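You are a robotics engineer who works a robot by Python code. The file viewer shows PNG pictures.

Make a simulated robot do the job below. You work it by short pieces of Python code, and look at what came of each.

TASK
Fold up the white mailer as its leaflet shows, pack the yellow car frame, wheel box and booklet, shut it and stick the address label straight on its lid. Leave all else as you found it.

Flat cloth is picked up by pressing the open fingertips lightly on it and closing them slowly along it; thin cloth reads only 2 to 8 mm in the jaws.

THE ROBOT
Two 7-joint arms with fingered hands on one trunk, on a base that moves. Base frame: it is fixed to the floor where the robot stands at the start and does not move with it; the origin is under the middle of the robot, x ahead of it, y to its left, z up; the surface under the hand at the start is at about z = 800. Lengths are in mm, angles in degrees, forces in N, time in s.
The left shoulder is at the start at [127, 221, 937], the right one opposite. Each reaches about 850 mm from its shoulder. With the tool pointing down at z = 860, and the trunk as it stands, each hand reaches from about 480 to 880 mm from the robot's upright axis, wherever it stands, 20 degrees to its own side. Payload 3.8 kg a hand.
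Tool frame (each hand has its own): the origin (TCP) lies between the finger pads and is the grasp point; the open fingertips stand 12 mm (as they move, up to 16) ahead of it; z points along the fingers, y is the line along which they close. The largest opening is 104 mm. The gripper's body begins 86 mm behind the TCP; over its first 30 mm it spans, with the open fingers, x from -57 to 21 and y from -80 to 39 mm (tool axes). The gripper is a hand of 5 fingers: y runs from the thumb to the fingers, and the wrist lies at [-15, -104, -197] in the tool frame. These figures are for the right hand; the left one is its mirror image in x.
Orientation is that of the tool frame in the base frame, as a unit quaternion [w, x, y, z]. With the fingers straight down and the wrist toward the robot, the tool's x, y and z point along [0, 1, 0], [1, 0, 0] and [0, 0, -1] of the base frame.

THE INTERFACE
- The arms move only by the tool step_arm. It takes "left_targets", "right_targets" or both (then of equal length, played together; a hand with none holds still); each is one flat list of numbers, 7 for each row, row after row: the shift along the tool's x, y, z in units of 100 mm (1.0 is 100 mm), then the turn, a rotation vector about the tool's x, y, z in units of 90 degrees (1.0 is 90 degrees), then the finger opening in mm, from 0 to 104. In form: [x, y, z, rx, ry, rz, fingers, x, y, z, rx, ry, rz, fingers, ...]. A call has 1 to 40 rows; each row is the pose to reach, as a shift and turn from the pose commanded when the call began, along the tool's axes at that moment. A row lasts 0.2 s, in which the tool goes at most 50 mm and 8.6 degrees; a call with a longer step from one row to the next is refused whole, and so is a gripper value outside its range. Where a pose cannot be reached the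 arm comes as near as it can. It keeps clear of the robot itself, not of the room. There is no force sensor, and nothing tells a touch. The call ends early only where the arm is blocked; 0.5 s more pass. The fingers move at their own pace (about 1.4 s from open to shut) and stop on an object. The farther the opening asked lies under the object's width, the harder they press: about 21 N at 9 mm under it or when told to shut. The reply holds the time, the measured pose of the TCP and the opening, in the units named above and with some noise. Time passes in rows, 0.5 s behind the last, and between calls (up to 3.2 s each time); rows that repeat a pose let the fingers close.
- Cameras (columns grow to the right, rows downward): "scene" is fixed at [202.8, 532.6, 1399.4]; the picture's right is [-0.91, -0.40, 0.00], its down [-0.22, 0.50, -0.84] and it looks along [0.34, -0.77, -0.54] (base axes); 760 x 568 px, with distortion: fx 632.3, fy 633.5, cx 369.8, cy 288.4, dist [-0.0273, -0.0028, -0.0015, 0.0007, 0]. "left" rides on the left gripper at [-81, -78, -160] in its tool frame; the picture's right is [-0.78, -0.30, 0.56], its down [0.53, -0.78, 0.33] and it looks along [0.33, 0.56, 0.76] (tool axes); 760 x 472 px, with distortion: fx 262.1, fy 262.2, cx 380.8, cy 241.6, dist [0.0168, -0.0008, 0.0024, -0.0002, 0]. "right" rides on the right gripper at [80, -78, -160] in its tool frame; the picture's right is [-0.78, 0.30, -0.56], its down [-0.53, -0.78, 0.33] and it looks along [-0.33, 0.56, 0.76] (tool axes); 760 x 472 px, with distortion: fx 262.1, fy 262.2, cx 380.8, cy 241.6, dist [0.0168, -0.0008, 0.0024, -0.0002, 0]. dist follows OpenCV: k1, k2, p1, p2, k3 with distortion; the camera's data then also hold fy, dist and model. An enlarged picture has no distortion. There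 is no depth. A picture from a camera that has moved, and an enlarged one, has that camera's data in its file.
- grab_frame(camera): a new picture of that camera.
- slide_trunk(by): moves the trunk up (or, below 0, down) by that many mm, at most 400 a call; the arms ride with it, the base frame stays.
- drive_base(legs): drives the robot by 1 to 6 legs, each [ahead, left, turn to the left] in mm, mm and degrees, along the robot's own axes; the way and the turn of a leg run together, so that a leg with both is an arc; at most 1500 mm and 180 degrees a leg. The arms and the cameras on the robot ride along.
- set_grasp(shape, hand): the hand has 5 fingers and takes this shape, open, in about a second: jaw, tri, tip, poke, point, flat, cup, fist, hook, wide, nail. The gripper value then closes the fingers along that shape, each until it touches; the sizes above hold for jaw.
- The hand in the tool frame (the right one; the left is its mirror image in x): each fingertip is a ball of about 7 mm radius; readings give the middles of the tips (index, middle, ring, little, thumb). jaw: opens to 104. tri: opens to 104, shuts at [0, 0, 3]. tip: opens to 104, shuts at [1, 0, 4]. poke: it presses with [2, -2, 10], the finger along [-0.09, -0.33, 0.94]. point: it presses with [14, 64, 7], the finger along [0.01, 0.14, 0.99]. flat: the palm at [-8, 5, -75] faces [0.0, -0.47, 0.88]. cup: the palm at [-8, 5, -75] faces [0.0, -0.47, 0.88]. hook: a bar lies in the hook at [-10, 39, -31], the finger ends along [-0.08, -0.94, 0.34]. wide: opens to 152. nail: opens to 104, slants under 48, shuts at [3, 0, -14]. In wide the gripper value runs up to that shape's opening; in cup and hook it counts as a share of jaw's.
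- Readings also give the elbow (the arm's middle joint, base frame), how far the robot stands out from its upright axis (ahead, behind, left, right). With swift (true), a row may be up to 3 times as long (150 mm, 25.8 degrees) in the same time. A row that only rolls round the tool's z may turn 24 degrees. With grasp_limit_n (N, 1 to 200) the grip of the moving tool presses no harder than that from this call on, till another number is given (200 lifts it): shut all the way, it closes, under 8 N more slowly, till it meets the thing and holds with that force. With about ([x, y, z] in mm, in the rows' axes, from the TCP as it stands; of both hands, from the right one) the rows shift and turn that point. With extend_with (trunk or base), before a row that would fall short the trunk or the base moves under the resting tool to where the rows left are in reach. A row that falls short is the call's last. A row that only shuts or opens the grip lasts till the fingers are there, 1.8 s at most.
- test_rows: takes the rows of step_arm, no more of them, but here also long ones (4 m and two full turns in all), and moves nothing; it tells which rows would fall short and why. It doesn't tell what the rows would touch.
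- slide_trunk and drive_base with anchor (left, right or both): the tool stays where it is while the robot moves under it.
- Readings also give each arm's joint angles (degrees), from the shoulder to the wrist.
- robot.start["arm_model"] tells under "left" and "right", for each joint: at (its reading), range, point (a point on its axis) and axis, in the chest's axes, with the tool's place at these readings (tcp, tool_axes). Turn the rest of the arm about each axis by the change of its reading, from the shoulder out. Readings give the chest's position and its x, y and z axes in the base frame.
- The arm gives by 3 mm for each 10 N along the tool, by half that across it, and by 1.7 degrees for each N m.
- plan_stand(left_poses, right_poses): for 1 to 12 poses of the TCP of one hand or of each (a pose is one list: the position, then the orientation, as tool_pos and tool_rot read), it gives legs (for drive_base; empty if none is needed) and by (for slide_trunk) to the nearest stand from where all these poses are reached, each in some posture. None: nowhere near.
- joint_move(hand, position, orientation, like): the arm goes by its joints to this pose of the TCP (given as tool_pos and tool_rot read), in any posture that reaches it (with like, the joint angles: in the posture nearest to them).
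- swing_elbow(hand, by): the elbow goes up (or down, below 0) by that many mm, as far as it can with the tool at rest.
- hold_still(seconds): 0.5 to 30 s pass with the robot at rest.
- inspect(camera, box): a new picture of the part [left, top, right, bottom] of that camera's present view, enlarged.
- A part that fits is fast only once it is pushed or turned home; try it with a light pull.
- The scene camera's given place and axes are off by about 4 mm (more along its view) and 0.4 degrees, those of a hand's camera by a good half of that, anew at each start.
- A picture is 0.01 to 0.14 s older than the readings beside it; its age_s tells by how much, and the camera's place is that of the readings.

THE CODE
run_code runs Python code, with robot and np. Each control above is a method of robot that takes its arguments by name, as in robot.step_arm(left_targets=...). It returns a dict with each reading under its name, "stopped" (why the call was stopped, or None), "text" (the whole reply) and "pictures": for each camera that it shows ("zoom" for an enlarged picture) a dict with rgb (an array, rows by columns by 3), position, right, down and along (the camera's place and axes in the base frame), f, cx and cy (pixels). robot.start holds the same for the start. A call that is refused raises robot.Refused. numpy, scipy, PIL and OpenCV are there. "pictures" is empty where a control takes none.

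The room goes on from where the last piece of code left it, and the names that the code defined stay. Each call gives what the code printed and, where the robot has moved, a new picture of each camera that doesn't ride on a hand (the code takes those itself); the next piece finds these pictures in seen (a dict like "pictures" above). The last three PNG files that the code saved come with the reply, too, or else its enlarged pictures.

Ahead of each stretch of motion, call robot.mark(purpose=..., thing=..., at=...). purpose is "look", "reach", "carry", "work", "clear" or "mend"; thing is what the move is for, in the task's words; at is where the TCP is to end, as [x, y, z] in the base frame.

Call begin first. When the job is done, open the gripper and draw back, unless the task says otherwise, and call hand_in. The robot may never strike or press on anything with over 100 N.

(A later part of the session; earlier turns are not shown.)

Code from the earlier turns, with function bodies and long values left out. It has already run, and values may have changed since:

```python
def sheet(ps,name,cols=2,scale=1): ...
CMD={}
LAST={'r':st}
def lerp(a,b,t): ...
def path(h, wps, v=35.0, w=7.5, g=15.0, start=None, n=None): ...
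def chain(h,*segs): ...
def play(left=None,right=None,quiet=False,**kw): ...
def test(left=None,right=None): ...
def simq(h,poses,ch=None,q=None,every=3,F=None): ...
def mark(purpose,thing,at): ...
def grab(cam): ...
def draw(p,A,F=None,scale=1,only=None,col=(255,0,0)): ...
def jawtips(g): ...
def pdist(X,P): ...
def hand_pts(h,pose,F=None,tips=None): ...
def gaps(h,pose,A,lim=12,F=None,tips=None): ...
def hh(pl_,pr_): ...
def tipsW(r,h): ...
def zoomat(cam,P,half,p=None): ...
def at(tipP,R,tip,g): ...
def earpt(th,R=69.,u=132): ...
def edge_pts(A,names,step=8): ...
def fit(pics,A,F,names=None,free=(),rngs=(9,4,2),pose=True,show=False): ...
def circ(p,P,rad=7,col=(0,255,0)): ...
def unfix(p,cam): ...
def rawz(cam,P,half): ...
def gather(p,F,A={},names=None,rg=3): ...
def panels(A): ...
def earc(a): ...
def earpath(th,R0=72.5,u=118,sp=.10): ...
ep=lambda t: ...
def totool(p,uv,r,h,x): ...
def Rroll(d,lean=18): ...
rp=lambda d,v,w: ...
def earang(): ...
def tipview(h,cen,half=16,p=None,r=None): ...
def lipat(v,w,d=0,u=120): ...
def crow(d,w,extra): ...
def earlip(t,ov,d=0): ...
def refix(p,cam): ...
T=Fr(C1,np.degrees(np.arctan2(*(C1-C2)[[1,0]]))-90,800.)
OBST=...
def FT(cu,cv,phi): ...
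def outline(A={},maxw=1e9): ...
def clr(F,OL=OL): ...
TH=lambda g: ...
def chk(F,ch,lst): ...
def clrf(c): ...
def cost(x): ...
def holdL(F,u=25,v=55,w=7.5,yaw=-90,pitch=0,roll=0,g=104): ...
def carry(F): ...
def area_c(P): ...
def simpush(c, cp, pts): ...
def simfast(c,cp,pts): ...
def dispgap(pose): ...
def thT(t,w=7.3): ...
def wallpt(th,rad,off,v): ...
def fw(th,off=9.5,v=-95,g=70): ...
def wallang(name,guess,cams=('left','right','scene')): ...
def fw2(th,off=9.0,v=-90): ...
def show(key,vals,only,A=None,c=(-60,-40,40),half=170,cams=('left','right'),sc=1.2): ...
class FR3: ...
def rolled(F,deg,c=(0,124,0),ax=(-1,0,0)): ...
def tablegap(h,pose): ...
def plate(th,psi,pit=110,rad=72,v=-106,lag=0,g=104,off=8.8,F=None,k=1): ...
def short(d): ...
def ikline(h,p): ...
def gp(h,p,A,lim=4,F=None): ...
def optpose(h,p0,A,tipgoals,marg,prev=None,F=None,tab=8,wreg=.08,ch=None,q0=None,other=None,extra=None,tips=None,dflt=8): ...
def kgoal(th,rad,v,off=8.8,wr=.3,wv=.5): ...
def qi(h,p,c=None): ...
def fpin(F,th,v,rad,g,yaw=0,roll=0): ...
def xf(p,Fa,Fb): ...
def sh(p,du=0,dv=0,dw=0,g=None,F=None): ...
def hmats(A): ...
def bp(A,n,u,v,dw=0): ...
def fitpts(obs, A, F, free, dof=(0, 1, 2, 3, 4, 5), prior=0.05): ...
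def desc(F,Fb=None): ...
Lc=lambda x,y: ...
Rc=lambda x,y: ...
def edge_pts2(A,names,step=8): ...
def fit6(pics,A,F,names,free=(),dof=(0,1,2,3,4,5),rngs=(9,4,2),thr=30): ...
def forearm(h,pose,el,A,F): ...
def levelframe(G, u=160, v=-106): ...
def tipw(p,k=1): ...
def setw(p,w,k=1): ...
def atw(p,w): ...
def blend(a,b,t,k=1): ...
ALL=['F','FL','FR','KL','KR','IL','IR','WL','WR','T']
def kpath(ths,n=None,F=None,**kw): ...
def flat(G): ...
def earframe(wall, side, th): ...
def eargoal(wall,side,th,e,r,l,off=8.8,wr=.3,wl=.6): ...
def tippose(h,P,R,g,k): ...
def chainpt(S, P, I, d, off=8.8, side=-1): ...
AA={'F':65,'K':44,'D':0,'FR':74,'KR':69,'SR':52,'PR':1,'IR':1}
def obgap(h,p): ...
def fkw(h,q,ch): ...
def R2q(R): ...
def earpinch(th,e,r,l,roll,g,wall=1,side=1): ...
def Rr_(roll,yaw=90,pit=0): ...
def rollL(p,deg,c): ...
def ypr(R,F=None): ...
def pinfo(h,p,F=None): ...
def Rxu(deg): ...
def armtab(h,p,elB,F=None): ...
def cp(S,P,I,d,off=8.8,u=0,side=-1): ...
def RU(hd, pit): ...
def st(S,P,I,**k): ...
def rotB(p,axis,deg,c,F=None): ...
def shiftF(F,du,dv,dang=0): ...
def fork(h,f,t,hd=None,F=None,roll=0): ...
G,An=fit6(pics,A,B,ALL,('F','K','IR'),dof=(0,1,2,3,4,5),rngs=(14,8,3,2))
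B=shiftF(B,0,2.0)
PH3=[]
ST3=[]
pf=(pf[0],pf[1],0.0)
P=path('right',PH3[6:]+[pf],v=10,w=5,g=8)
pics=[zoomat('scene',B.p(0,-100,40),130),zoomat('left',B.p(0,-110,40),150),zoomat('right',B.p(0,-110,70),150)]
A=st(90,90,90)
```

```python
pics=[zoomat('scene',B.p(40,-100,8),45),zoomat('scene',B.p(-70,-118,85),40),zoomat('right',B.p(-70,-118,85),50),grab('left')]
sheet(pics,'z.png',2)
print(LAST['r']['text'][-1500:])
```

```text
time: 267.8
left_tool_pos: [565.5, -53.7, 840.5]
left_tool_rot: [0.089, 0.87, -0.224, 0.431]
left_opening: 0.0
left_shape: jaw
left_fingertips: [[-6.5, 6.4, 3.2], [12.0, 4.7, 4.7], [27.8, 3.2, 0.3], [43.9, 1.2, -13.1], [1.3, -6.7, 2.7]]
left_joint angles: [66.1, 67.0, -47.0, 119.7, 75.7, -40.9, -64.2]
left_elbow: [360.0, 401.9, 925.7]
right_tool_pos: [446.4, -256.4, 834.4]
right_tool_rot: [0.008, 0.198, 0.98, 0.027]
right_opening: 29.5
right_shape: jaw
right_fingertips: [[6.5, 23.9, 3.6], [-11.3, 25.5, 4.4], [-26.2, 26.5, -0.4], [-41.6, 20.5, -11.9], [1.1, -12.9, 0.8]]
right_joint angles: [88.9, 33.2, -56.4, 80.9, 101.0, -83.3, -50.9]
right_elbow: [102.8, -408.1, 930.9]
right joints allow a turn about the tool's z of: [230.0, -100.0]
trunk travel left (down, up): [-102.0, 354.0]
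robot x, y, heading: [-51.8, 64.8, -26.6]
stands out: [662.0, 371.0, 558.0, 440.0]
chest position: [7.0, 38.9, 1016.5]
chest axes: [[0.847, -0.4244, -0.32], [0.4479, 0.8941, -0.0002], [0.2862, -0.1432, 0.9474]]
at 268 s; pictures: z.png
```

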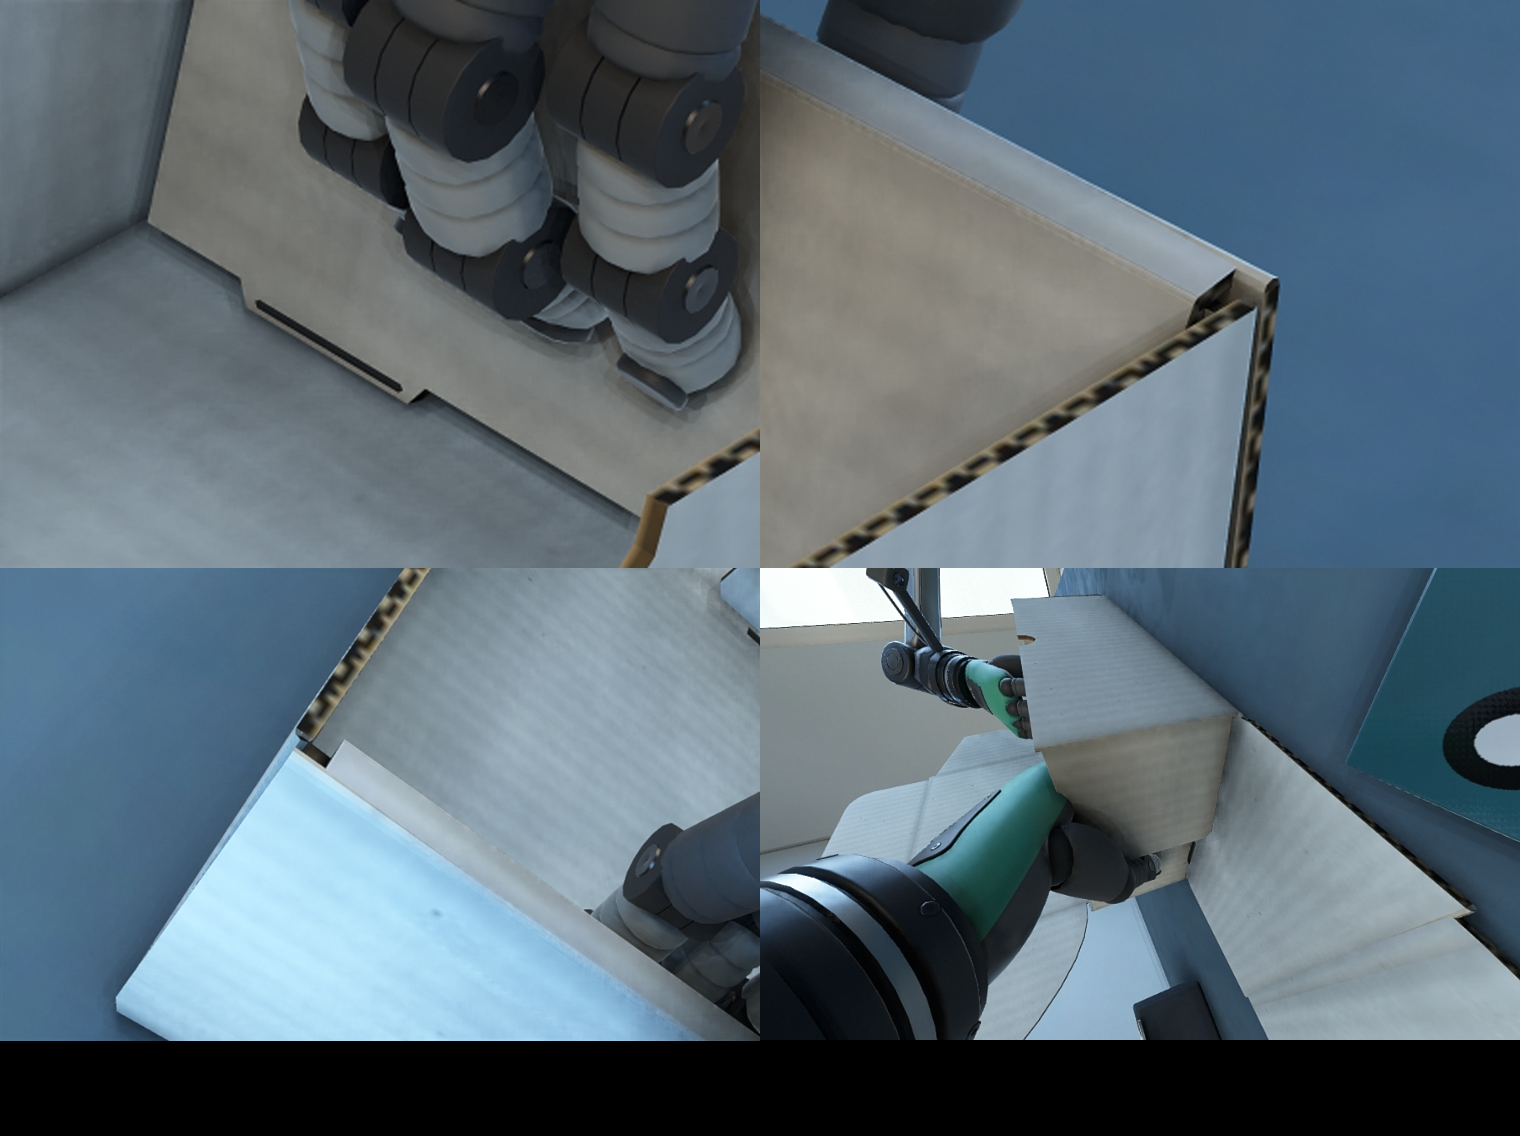

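```python
p1=rotB(CMD['right'],(1,0,0),8,(0,-105,31))
p1=sh(p1,0,-2,1.0)
print(pinfo('right',p1),gp('right',(p1[0],p1[1],14),st(90,90,90),5))
P=path('right',[p1],v=3,w=2.5)
r=play(right=P+[P[-1]]*2)
print(np.round([B.inv(t) for t in tipsW(LAST['r'],'right')],1))
pics=[zoomat('scene',B.p(0,-100,40),130),zoomat('scene',B.p(40,-108,8),45)]
sheet(pics,'z.png',2)
```

```text
('P', [-4.0, -123.0, 33.0], 'head', 90, 'y', [0.0, 0.98, 0.19], 'z', [0.0, 0.19, -0.98], 'g', 0.0, 'thumb', [-4.0, -130.0, 29.0], 'idx', [-10.0, -115.0, 30.0], 'mid', [7.0, -115.0, 30.0]) {'f0-FR': 4, 'f2-KR': 4, 'f1-KR': 4, 'f3-KR': 3, 'th-SR': 3, 'f2-IR': 0, 'f1-IR': -1, 'f0-IR': -1, 'f3-IR': -2}
left uvw [ 25.4 113.9  40.5] err [-1.4 -0.9  3.8] ang 0.9 open 0.0 q [66, 67, -47, 120, 76, -41, -64] elb [-343.  453.  126.]
right uvw [  -4.9 -123.7   33.7] err [-0.9 -1.1  0.6] ang 0.2 open 22.1 q [84, 35, -52, 81, 106, -80, -55] elb [-273. -403.  116.]
[[ -11.8 -106.2   34.5]
 [   6.6 -106.    34.3]
 [  22.1 -105.4   37.3]
 [  37.7 -107.    49. ]
 [  -5.9 -130.1   33.1]]
at 270 s; pictures: scene, z.png
```

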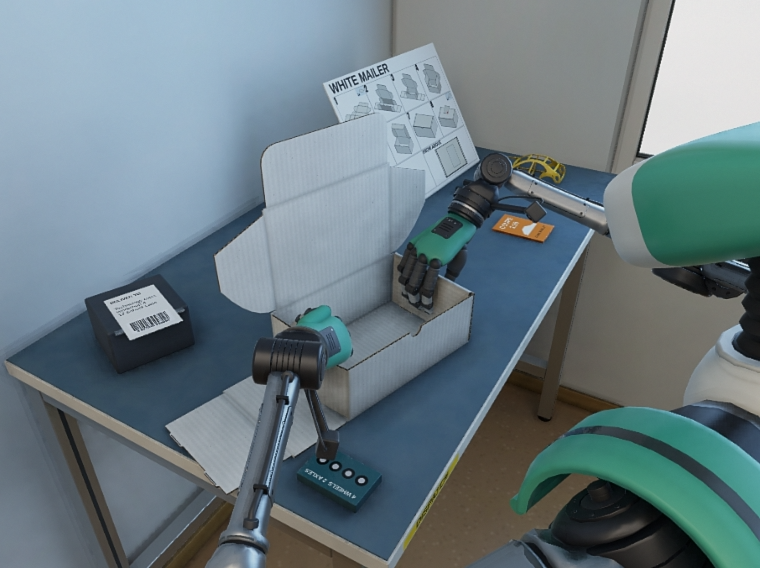

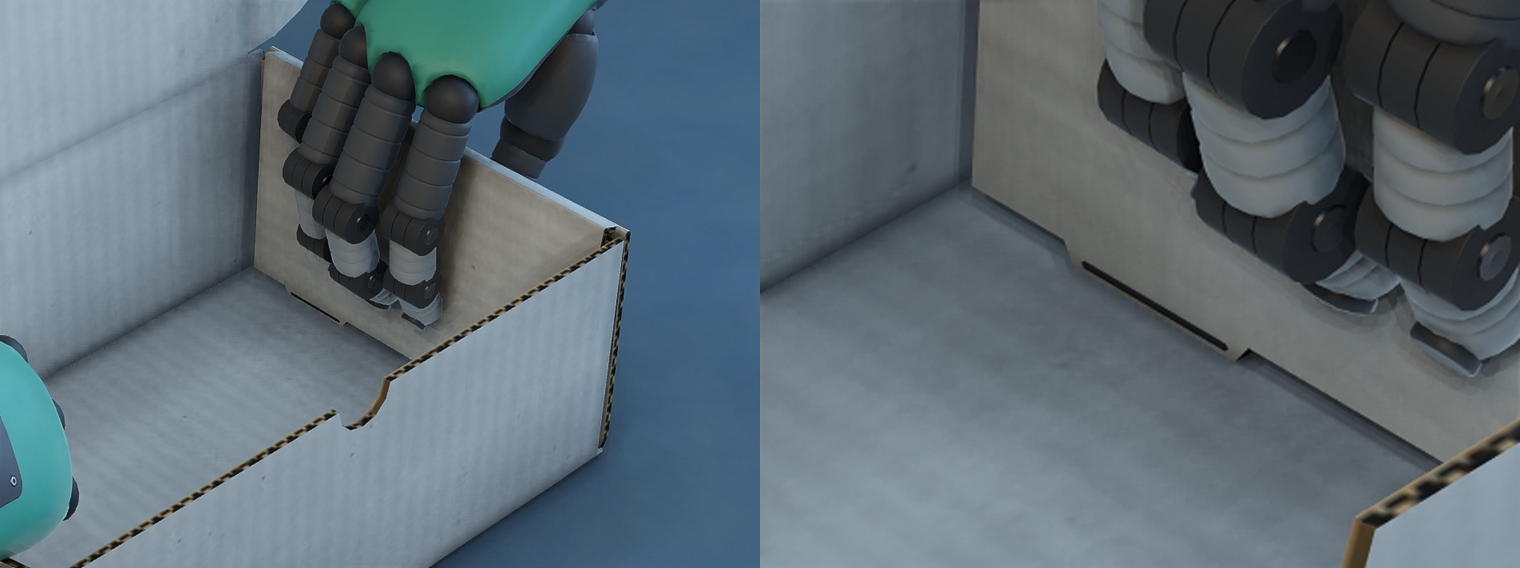

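```python
p2=rotB(CMD['right'],(1,0,0),-9,(0,-128,33))
p2=sh(p2,0,1.5,-1.5)
P=path('right',[p2],v=3,w=3)
r=play(right=P+[P[-1]]*1)
print(np.round([B.inv(t) for t in tipsW(LAST['r'],'right')],1))
pics=[zoomat('scene',B.p(0,-100,40),130),zoomat('scene',B.p(40,-108,8),45)]
sheet(pics,'z.png',2)
```

```text
left uvw [ 25.4 113.9  40.3] err [-1.4 -0.9  3.6] ang 0.9 open 0.0 q [66, 67, -47, 120, 76, -41, -65] elb [-343.  453.  126.]
right uvw [  -4.4 -123.6   33.3] err [-0.4 -2.5  2.6] ang 0.5 open 13.5 q [89, 33, -56, 81, 100, -84, -51] elb [-265. -396.  132.]
[[ -10.5 -110.4   30.7]
 [   6.5 -109.3   30.5]
 [  23.7 -108.6   35.8]
 [  37.4 -109.5   47.4]
 [  -4.6 -130.3   32.7]]
at 271 s; pictures: scene, z.png
```

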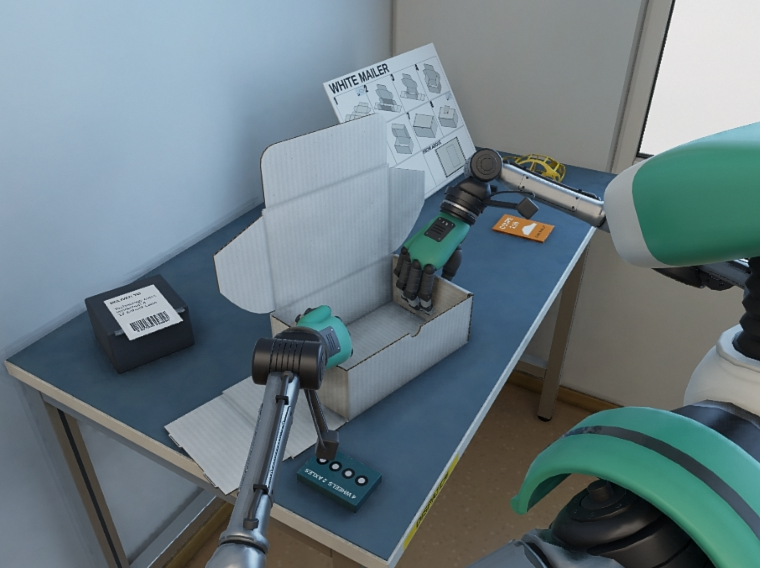

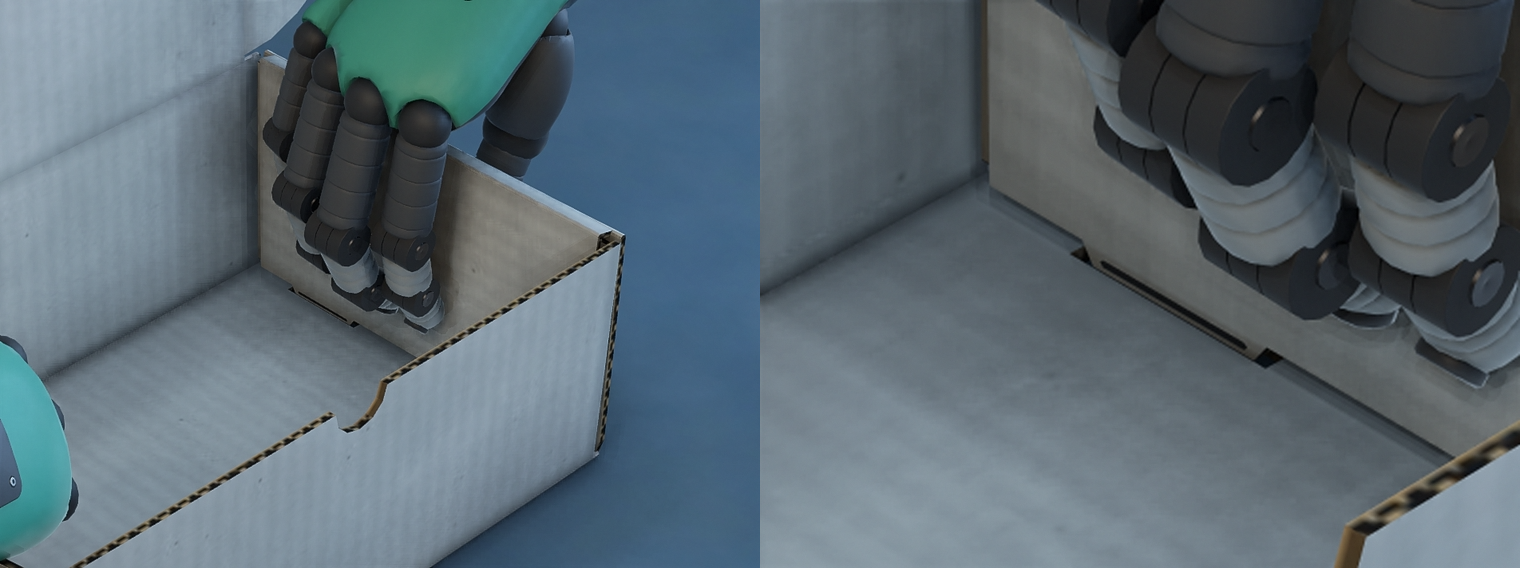

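```python
AA.update(SR=90,PR=90,IR=90,FR=90,KR=90,K=88,F=88,SL=0,PL=0,IL=0)
pics=[zoomat('scene',B.p(0,60,90),330),grab('right'),grab('left')]
G,An=fit6(pics,AA,B,['F','IL','WL','WR','T','FL'],('F','K','FL'),dof=(0,1,5),rngs=(10,5,2))
print(desc(G,B),{k:round(float(v),1) for k,v in An.items()})
print('left panel corners in T',[np.round(T.inv(G.p(u,305.2,0)),1) if hasattr(G,'p') else None for u in (-74,0,74)])
print(pinfo('left',CMD['left']))
print(pinfo('right',CMD['right']))
sheet([draw(pics[0],An,G),draw(pics[2],An,G)],'z.png',2)
print(OBST)
```

```text
fit6 n [105, 1, 34] med 0.45 [-0.5  0.3  0.2 -1.7  0.3  9.2] {'F': 86.3, 'K': 88.3, 'FL': 97.2}
origin [-0.5  0.3  0. ] rot(u,v,w) [0.  0.  0.2]
None {'F': 86.3, 'K': 88.3, 'D': 0.0, 'FR': 90.0, 'KR': 90.0, 'SR': 90.0, 'PR': 90.0, 'IR': 90.0, 'FL': 97.2, 'KL': 93.0, 'SL': 0.0, 'PL': 0.0, 'IL': 0.0}
left panel corners in T [array([201.9,  21. ,   0. ]), array([ 2.728e+02, -2.000e-01,  0.000e+00]), array([343.7, -21.4,   0. ])]
('P', [27.0, 115.0, 37.0], 'head', -95, 'y', [-0.09, -1.0, -0.04], 'z', [0.8, -0.05, -0.6], 'g', 0.0, 'thumb', [30.0, 123.0, 35.0], 'idx', [26.0, 108.0, 29.0], 'mid', [36.0, 107.0, 43.0])
('P', [-4.0, -121.0, 31.0], 'head', 90, 'y', [0.0, 1.0, 0.04], 'z', [-0.0, 0.04, -1.0], 'g', 0.0, 'thumb', [-4.0, -129.0, 27.0], 'idx', [-10.0, -114.0, 27.0], 'mid', [7.0, -114.0, 27.0])
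{'wheel': array([[ 62., -37.],
       [148., -37.],
       [148., -93.],
       [ 62., -93.]]), 'disp': array([[ 430., -178.],
       [ 478.,  -68.],
       [ 590., -115.],
       [ 535., -222.]]), 'leaf': array([[  362.,  -652.],
       [  557.,  -670.],
       [  520., -1100.],
       [  330., -1090.]]), 'book': array([[  67., -748.],
       [ 172., -748.],
       [ 172., -827.],
       [  67., -827.]]), 'wall': array([[  675.,    50.],
       [  800.,    50.],
       [  800., -1200.],
       [  675., -1200.]])}
at 271 s; pictures: z.png
```

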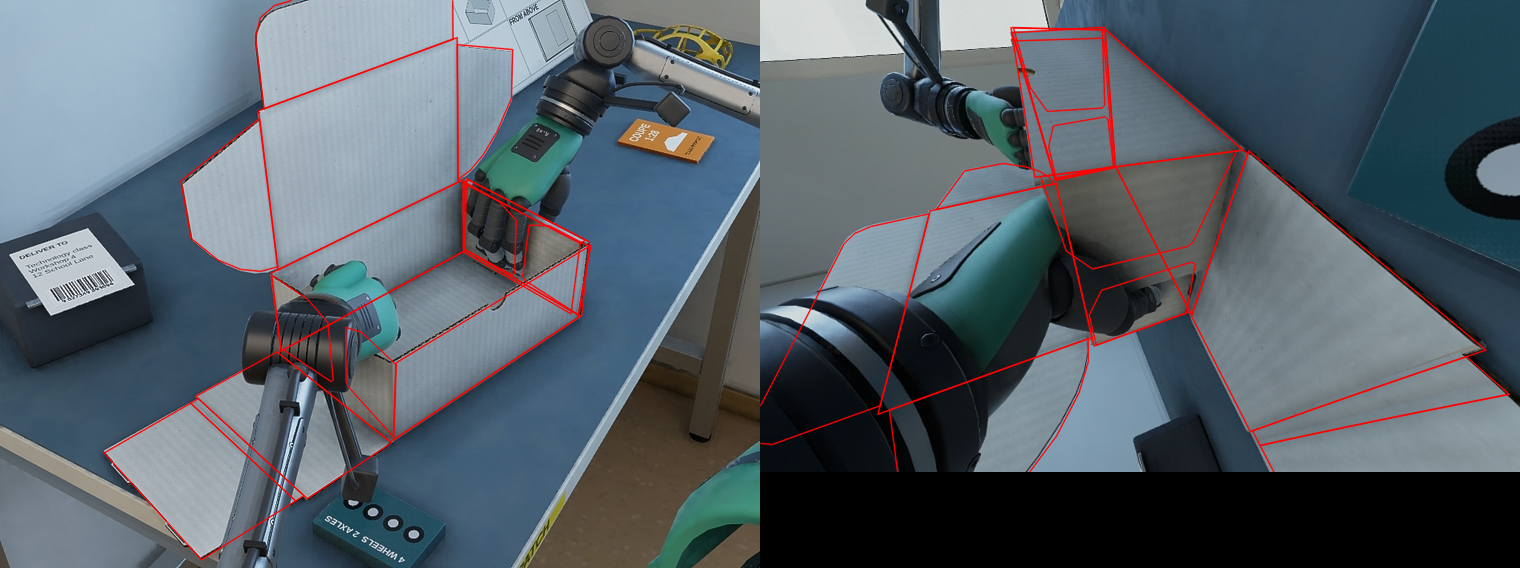

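```python
B0=B; B1=shiftF(B,0,25)
def cpl(S,P,I,d,off=8.8,u=0): return cp(S,P,I,d,off,u,side=1)
print(cpl(0,0,0,76,14))
def tippF(h,P,R,g,k,F):
    t=jawtips(g)[k]*(np.array([-1,1,1]) if h=='left' else 1)
    return (F.p(*P)-R@t,R,g)
A=dict(AA);A.update(FL=85,KL=85)
pL=CMD['left']
l1=sh((pL[0],pL[1],26),-2,2,10)
l2=tippF('left',(8,150,104),lerp(pL,(pL[0],B.ori(-80,25,0),30),0.35)[1],36,4,B0)
l3=tippF('left',(-5,230,95),lerp(pL,(pL[0],B.ori(-66,52,0),30),0.65)[1],40,4,B0)
l4=tippF('left',(-14,322,30),B1.ori(-64,57,0),40,4,B1)
l5=tippF('left',(-14,320,-13),B1.ori(-64,58,0),40,4,B1)
l6=tippF('left',(-14,293,-14),B1.ori(-64,58,0),40,4,B1)
PLo=path('left',[l1,l2,l3,l4,l5,l6],v=32,w=7.5,g=14); print(len(PLo))
simq('left',PLo,every=2)
for p in PLo: print(*pinfo('left',p)[10:12],gp('left',p,A,6),tablegap('left',p),obgap('left',p))
print(test(left=PLo)[:300])
```

```text
[  0.  296.8 -12.4]
15
0 [66, 68, -47, 120, 76, -40, -65] 0.0 0.0 [-349.  453.  130.]
2 [69, 68, -44, 118, 88, -47, -65] 0.0 0.0 [-344.  453.  139.]
4 [72, 68, -39, 113, 104, -55, -63] 0.0 0.0 [-344.  455.  147.]
6 [58, 77, -30, 108, 129, -48, -78] 0.0 0.0 [-387.  474.  159.]
8 [43, 84, -24, 101, 158, -49, -96] 0.0 0.0 [-414.  484.  177.]
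10 [24, 75, -4, 89, 161, -61, -96] 0.0 0.0 [-420.  477.  130.]
12 [27, 66, -4, 74, 161, -74, -93] 0.0 0.0 [-411.  461.   91.]
14 [25, 62, -6, 76, 160, -71, -97] 0.0 0.0 [-413.  451.   69.]
thumb [29.0, 131.0, 41.0] {'palm-FL': -6, 'th-FL': 4, 'th-KL': -4} (27, 'f0') {}
thumb [28.0, 138.0, 49.0] {'palm-FL': 2, 'th-KL': 3} (35, 'f0') {}
thumb [20.0, 143.0, 70.0] {} (60, 'f0') {}
thumb [13.0, 147.0, 92.0] {} (84, 'th') {}
thumb [7.0, 159.0, 103.0] {} (95, 'th') {}
thumb [3.0, 180.0, 101.0] {} (93, 'th') {}
thumb [0.0, 201.0, 98.0] {} (90, 'th') {}
thumb [-3.0, 221.0, 96.0] {} (88, 'th') {}
thumb [-6.0, 245.0, 86.0] {} (78, 'th') {}
thumb [-8.0, 272.0, 71.0] {} (63, 'th') {}
thumb [-10.0, 299.0, 56.0] {} (48, 'th') {}
thumb [-12.0, 325.0, 42.0] {} (34, 'th') {}
thumb [-14.0, 347.0, 24.0] {} (16, 'th') {}
thumb [-14.0, 345.0, -8.0] {} (-18, 'wrist') {}
thumb [-14.0, 318.0, -14.0] {} (-25, 'wrist') {}
every row is in reach
left fingertips at the last pose, as now bent (base frame): [[603.0, 130.0, 815.0], [622.0, 132.0, 812.0], [637.0, 138.0, 814.0], [653.0, 149.0, 819.0], [610.0, 138.0, 803.0]]
every row is in reach
left fingertips at the last pose, as now bent (base frame): [[603.0, 130.0, 815.0], [622.0, 132.0, 812.0], [637.0, 138.0, 814.0], [653.0, 149.0, 819.0], [610.0, 138.0, 803.0]]
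at 271 s; pictures: scene
```

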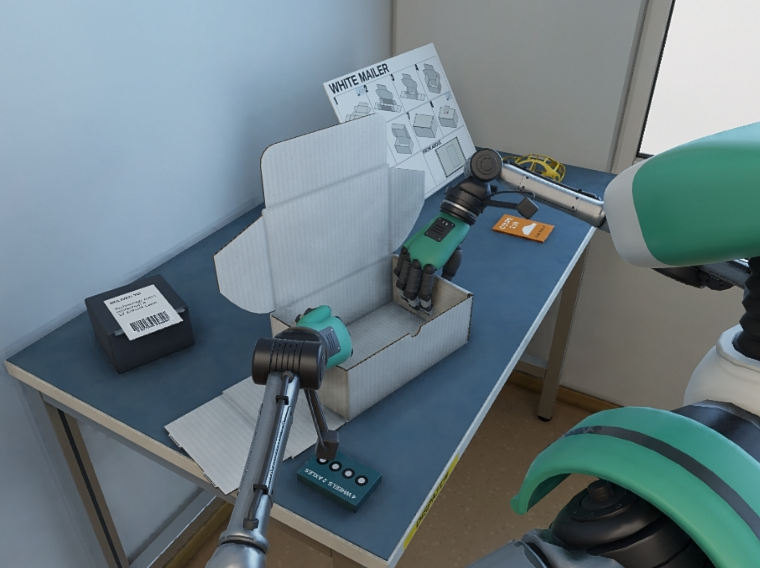

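```python
pR=CMD['right']
h0=(pR[0]+B.R@np.array([0,0,2.5]),pR[1],34)
h1=(B.p(-5,-117,80),B.ori(88,4,0),38)
h2=(B.p(-6,-95,112),B.ori(86,4,0),46)
h3=(B.p(-7,-50,95),B.ori(85,3,0),56)
h4=(B.p(-8,-42,30),B.ori(85,1,0),60)
h5=(B.p(-8,-42,7.5),B.ori(85,1,0),60)
PRh=chain('right',([h0],dict(v=10,g=12)),([h1,h2,h3,h4],dict(v=30,g=12)),([h5],dict(v=10)))
for p in PRh: print(pinfo('right',p)[1],round(p[2]),gp('right',p,AA,6),hh(CMD['left'],p)[0])
```

```text
[-4.0, -121.0, 32.0] 11 {'f0-FR': 4, 'th-FR': 4, 'f2-KR': 4, 'f1-KR': 4, 'f3-KR': 5, 'th-SR': 1, 'f2-IR': 0, 'f1-IR': -1, 'f0-IR': -1, 'f3-IR': 1} 123
[-4.0, -121.0, 32.0] 23 {'f2-IR': 6, 'f1-IR': 5, 'f0-IR': 5} 122
[-4.0, -121.0, 33.0] 34 {} 121
[-5.0, -119.0, 62.0] 36 {} 122
[-5.0, -111.0, 88.0] 40 {'th-SR': 5} 122
[-6.0, -95.0, 112.0] 46 {} 114
[-7.0, -69.0, 102.0] 52 {} 85
[-7.0, -49.0, 87.0] 57 {} 60
[-8.0, -45.0, 58.0] 58 {} 47
[-8.0, -42.0, 30.0] 60 {} 39
[-8.0, -42.0, 22.0] 60 {} 39
[-8.0, -42.0, 15.0] 60 {'f2-base': 5, 'f1-base': 1, 'f0-base': 2, 'th-base': 1} 40
[-8.0, -42.0, 8.0] 60 {'f2-base': -2, 'f1-base': -6, 'f0-base': -6, 'th-base': -7} 42
at 271 s; pictures: none, as the robot has not moved
```

```python
mark('clear','mailer right side wall',h2[0])
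P=chain('right',([h0],dict(v=10,g=12)),([h1,h2],dict(v=30,g=12)))
r=play(right=P)
pics=[zoomat('scene',B.p(0,-100,40),130),zoomat('scene',B.p(40,-112,8),45),zoomat('right',B.p(0,-118,60),130),grab('right')]
sheet(pics,'z.png',2)
```

```text
left uvw [ 25.6 114.5  40.2] err [-1.2 -0.3  3.5] ang 0.8 open 0.0 q [66, 67, -47, 120, 76, -41, -65] elb [-344.  452.  129.]
right uvw [ -6.9 -95.2 112.3] err [-0.9 -0.2  0.3] ang 0.4 open 45.4 q [96, 30, -54, 81, 101, -86, -40] elb [-247. -383.  167.]
at 274 s; pictures: scene, z.png
```

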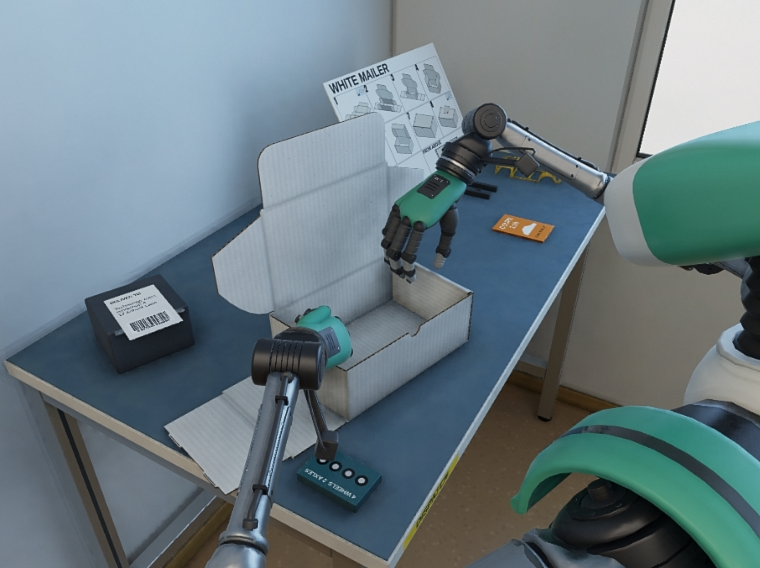

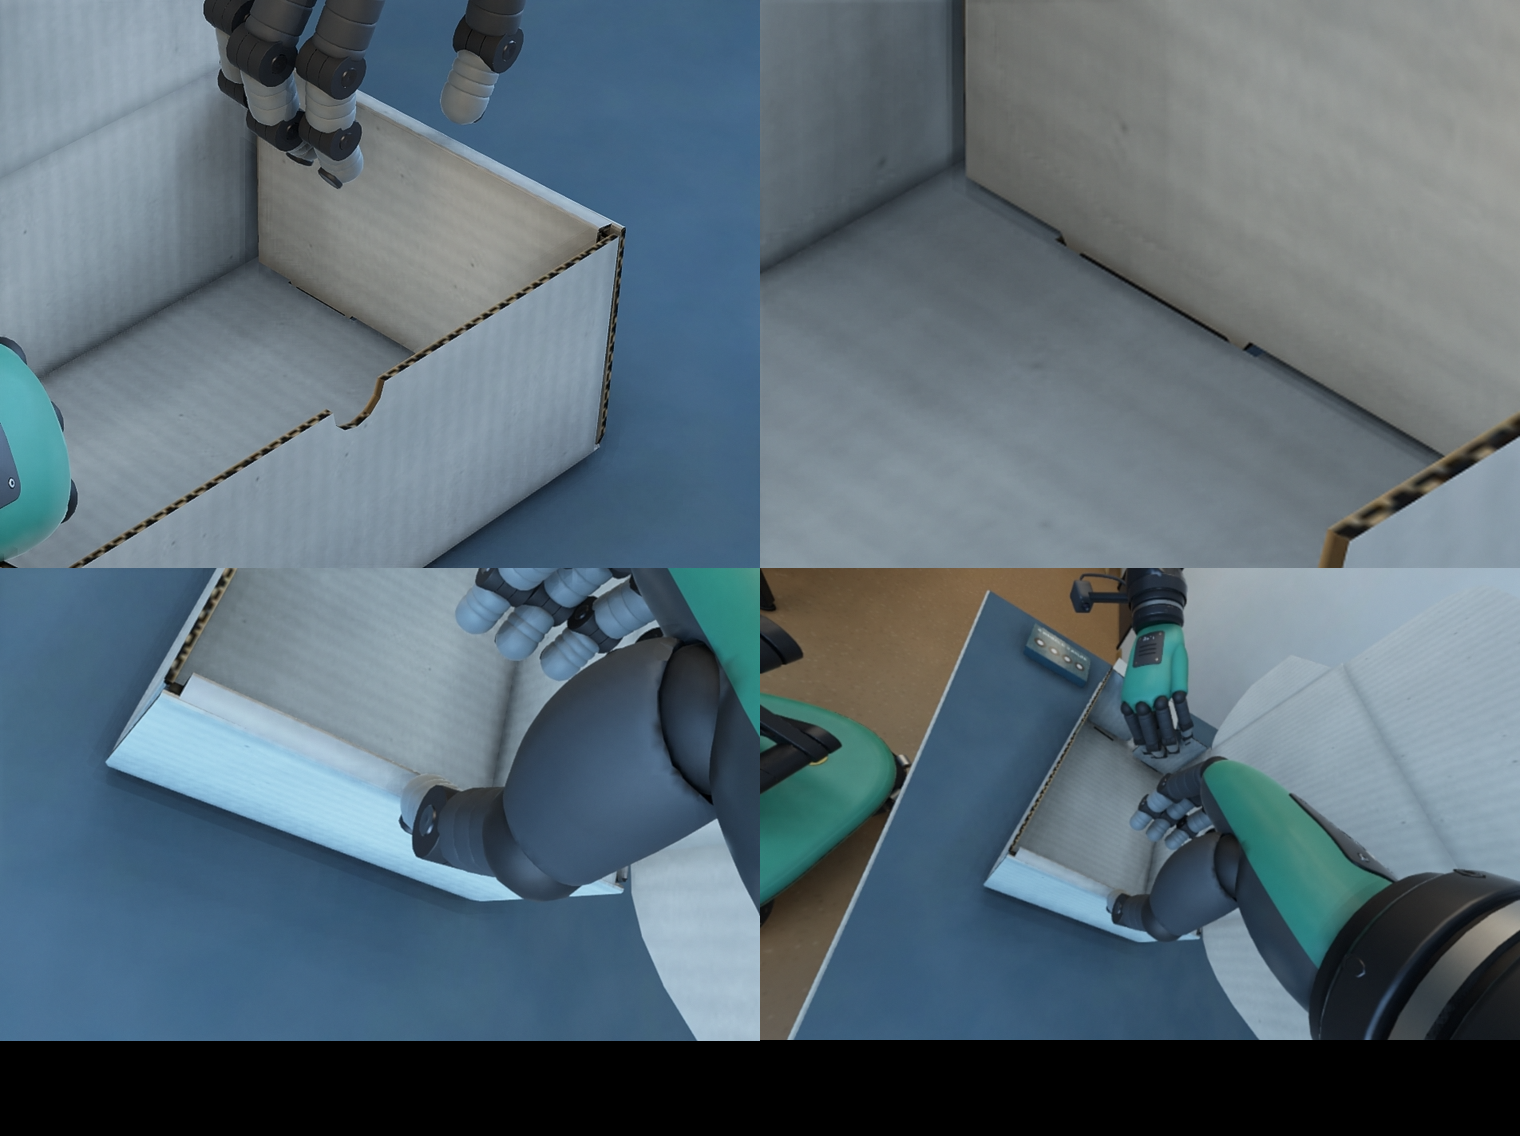

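```python
mark('reach','mailer floor (to hold it)',h5[0])
P=chain('right',([h3,h4],dict(v=32,g=12)),([h5],dict(v=9)))
r=play(right=P)
mark('clear','mailer left back ear',l3[0])
P=chain('left',([l1],dict(v=8,g=13)),([l2,l3],dict(v=32,w=7.5,g=14)))
print(len(P),test(left=P)[:22])
r=play(left=P)
A=dict(AA);A.update(FL=85,KL=85,F=85,K=85)
pics=[zoomat('scene',B.p(0,60,90),330),grab('right'),grab('left')]
G,An=fit6(pics,A,B,['F','IL','WL','WR','T','FL','KL'],('F','K','FL','KL'),dof=(0,1,5),rngs=(14,6,2))
print(desc(G,B),{k:round(float(v),1) for k,v in An.items()})
sheet([pics[0],pics[2],draw(pics[0],An,G),draw(pics[2],An,G)],'z.png',2)
```

```text
left uvw [ 25.5 114.7  40.6] err [-1.3 -0.1  3.9] ang 0.7 open 0.0 q [66, 67, -47, 119, 76, -41, -65] elb [-344.  452.  129.]
right uvw [ -8.7 -41.3  14.1] err [-0.7  0.7  6.6] ang 0.6 open 59.0 q [90, 26, -63, 83, 93, -76, -38] elb [-241. -362.  130.]
every row is in reach
left fingertips at the last pose, as now bent (base frame): [[568.0, 39.0, 911.0], [586.0, 39.0, 916.0], [601.0, 42.0, 926.0], [612.0, 51.0, 939.0], [578.0, 49.0, 907.0]]
9 every row is in reach

left uvw [ -4.6 211.  114.7] err [-0.3  2.4  1.4] ang 0.3 open 40.8 q [48, 84, -26, 104, 152, -46, -92] elb [-407.  484.  176.]
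right uvw [ -9.  -41.6  14.1] err [-1.   0.4  6.6] ang 0.8 open 59.0 q [90, 26, -63, 83, 93, -76, -38] elb [-244. -362.  128.]
fit6 n [123, 46, 90] med 0.69 [ -1.5   0.2   0.1   1.6  -0.9 -11.   -2.4] {'F': 86.6, 'K': 84.1, 'FL': 74.0, 'KL': 82.6}
origin [-1.5  0.2  0. ] rot(u,v,w) [0.  0.  0.1]
None {'F': 86.6, 'K': 84.1, 'D': 0.0, 'FR': 90.0, 'KR': 90.0, 'SR': 90.0, 'PR': 90.0, 'IR': 90.0, 'FL': 74.0, 'KL': 82.6, 'SL': 0.0, 'PL': 0.0, 'IL': 0.0}
at 278 s; pictures: scene, z.png
```

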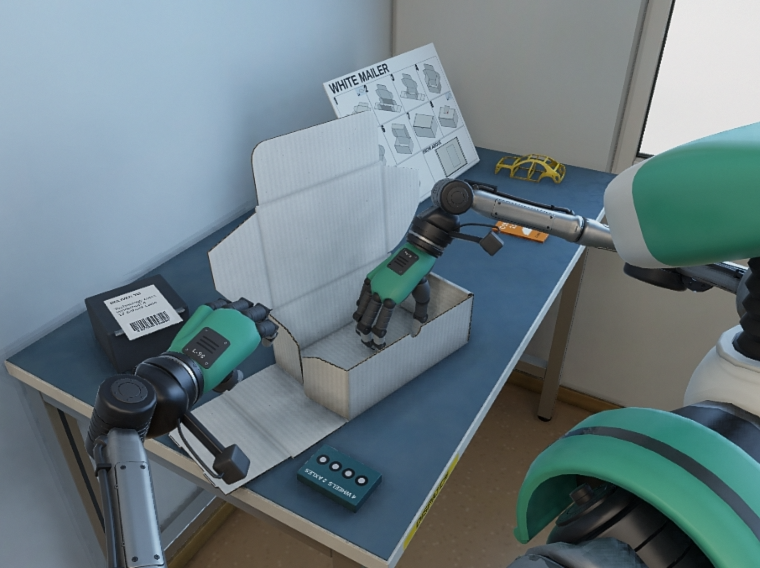

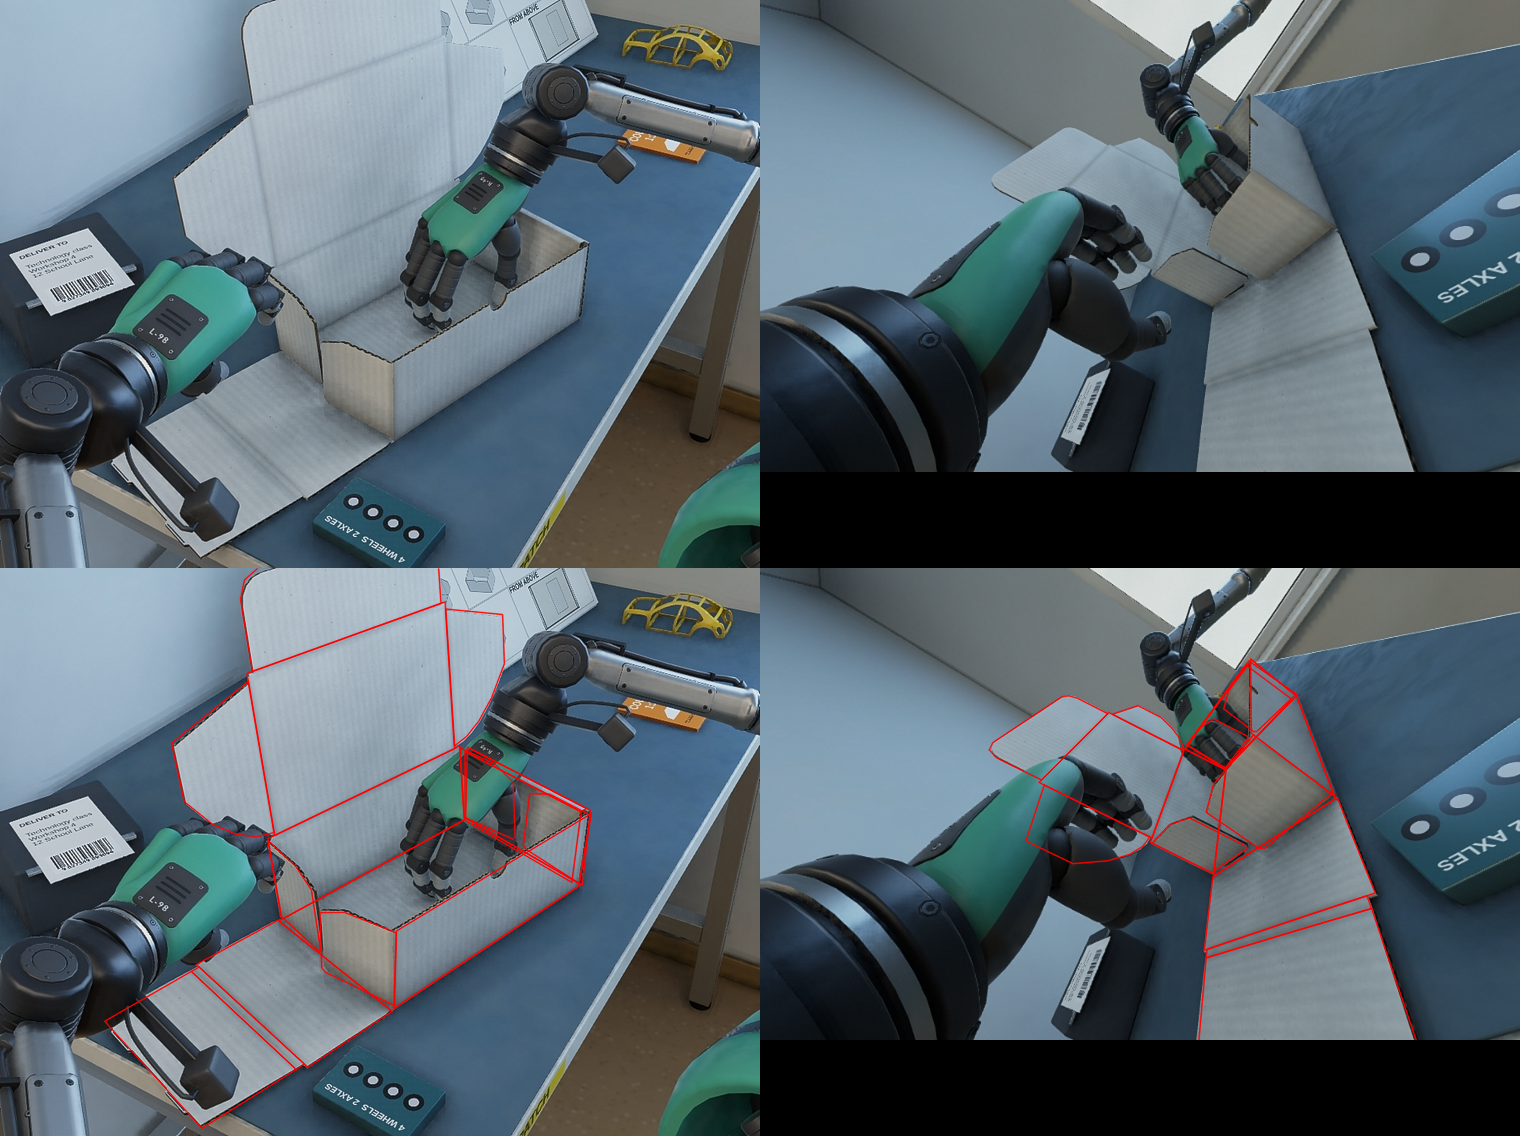

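```python
B=shiftF(B,-1.2,0.2)
AA.update(F=86.6,K=84.1,FL=74,KL=82.6)
def earthumb(th,r=54,w=60,off=8.8,side=1):
    t=np.radians(th); er=np.array([np.sin(t),side*np.cos(t)]); n=np.array([-np.cos(t),side*np.sin(t)])
    h=np.array([-79.3-w*np.sin(np.radians(90-AA['F'])),side*121.0])
    q=h+r*er+off*n
    return np.array([q[0],q[1],w+r*np.sin(t)*np.sin(np.radians(90-AA['F']))*0])
FLs=[];TH=[70,88,105,125,143,158]
for th,hd,pit,g in zip(TH,(-78,-84,-88,-92,-96,-98),(36,34,33,34,35,36),(44,44,44,42,40,38)):
    p=tippose('left',earthumb(th,r=52 if th>100 else 54),B.ori(hd,pit,0),g,4); FLs.append(p)
    A=dict(AA);A['FL']=max(th,74)
    i=pinfo('left',p)
    print(th,i[1],'th',i[11],'idx',i[13],gp('left',p,A,6),hh(p,CMD['right'])[0])
a0=tippose('left',np.array([-28,172,66.]),B.ori(-76,38,0),44,4)
P=path('left',[a0]+FLs,v=20,w=6)
simq('left',P,every=3)
for p in P[:6]: print(gp('left',p,AA,6))
```

```text
70 [-30.0, 125.0, 80.0] th [-35.0, 148.0, 60.0] idx [-31.0, 99.0, 94.0] {'th-FL': 3} 89
88 [-27.0, 108.0, 79.0] th [-29.0, 132.0, 60.0] idx [-30.0, 82.0, 92.0] {'th-FL': -1} 71
105 [-30.0, 92.0, 79.0] th [-30.0, 116.0, 60.0] idx [-35.0, 66.0, 91.0] {'th-FL': -1} 58
125 [-36.0, 76.0, 78.0] th [-35.0, 98.0, 60.0] idx [-43.0, 51.0, 91.0] {'th-FL': -1} 45
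143 [-47.0, 63.0, 78.0] th [-45.0, 85.0, 60.0] idx [-55.0, 40.0, 91.0] {'th-FL': -1} 32
158 [-58.0, 56.0, 78.0] th [-55.0, 76.0, 60.0] idx [-67.0, 34.0, 90.0] {'th-FL': -1} 29
0 [52, 79, -29, 104, 147, -49, -84] 0.0 0.0 [-397.  479.  162.]
3 [59, 70, -36, 100, 142, -56, -68] 0.0 0.0 [-364.  462.  134.]
6 [69, 60, -42, 97, 133, -64, -63] 0.0 0.0 [-318.  433.  117.]
9 [70, 53, -44, 95, 134, -71, -67] 0.0 0.0 [-295.  409.  102.]
{}
{}
{}
{}
{}
{'th-FL': -6}
at 278 s; pictures: none, as the robot has not moved
```

```python
mark('work','mailer left front ear',FLs[-1][0])
P=chain('left',([a0],dict(v=28,w=7)),(FLs,dict(v=16,w=5)))
print(len(P),test(left=P)[:22])
r=play(left=P+[P[-1]])
pics=[zoomat('scene',B.p(-30,80,50),170),zoomat('left',B.p(-40,90,50),150)]
A=dict(AA);A['FL']=158
sheet([pics[0],pics[1],draw(pics[0],A),draw(pics[1],A)],'z.png',2)
```

```text
every row is in reach
left fingertips at the last pose, as now bent (base frame): [[447.0, -92.0, 891.0], [462.0, -100.0, 891.0], [477.0, -107.0, 895.0], [493.0, -111.0, 905.0], [476.0, -56.0, 859.0]]
11 every row is in reach

left uvw [-57.5  58.2  78.5] err [0.6 2.3 0.5] ang 0.1 open 38.3 q [69, 52, -42, 95, 133, -72, -66] elb [-294.  406.   98.]
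right uvw [ -7.8 -41.4  14.5] err [-1.   0.8  7. ] ang 0.8 open 59.8 q [90, 26, -63, 83, 93, -76, -38] elb [-237. -364.  129.]
at 281 s; pictures: scene, z.png
```

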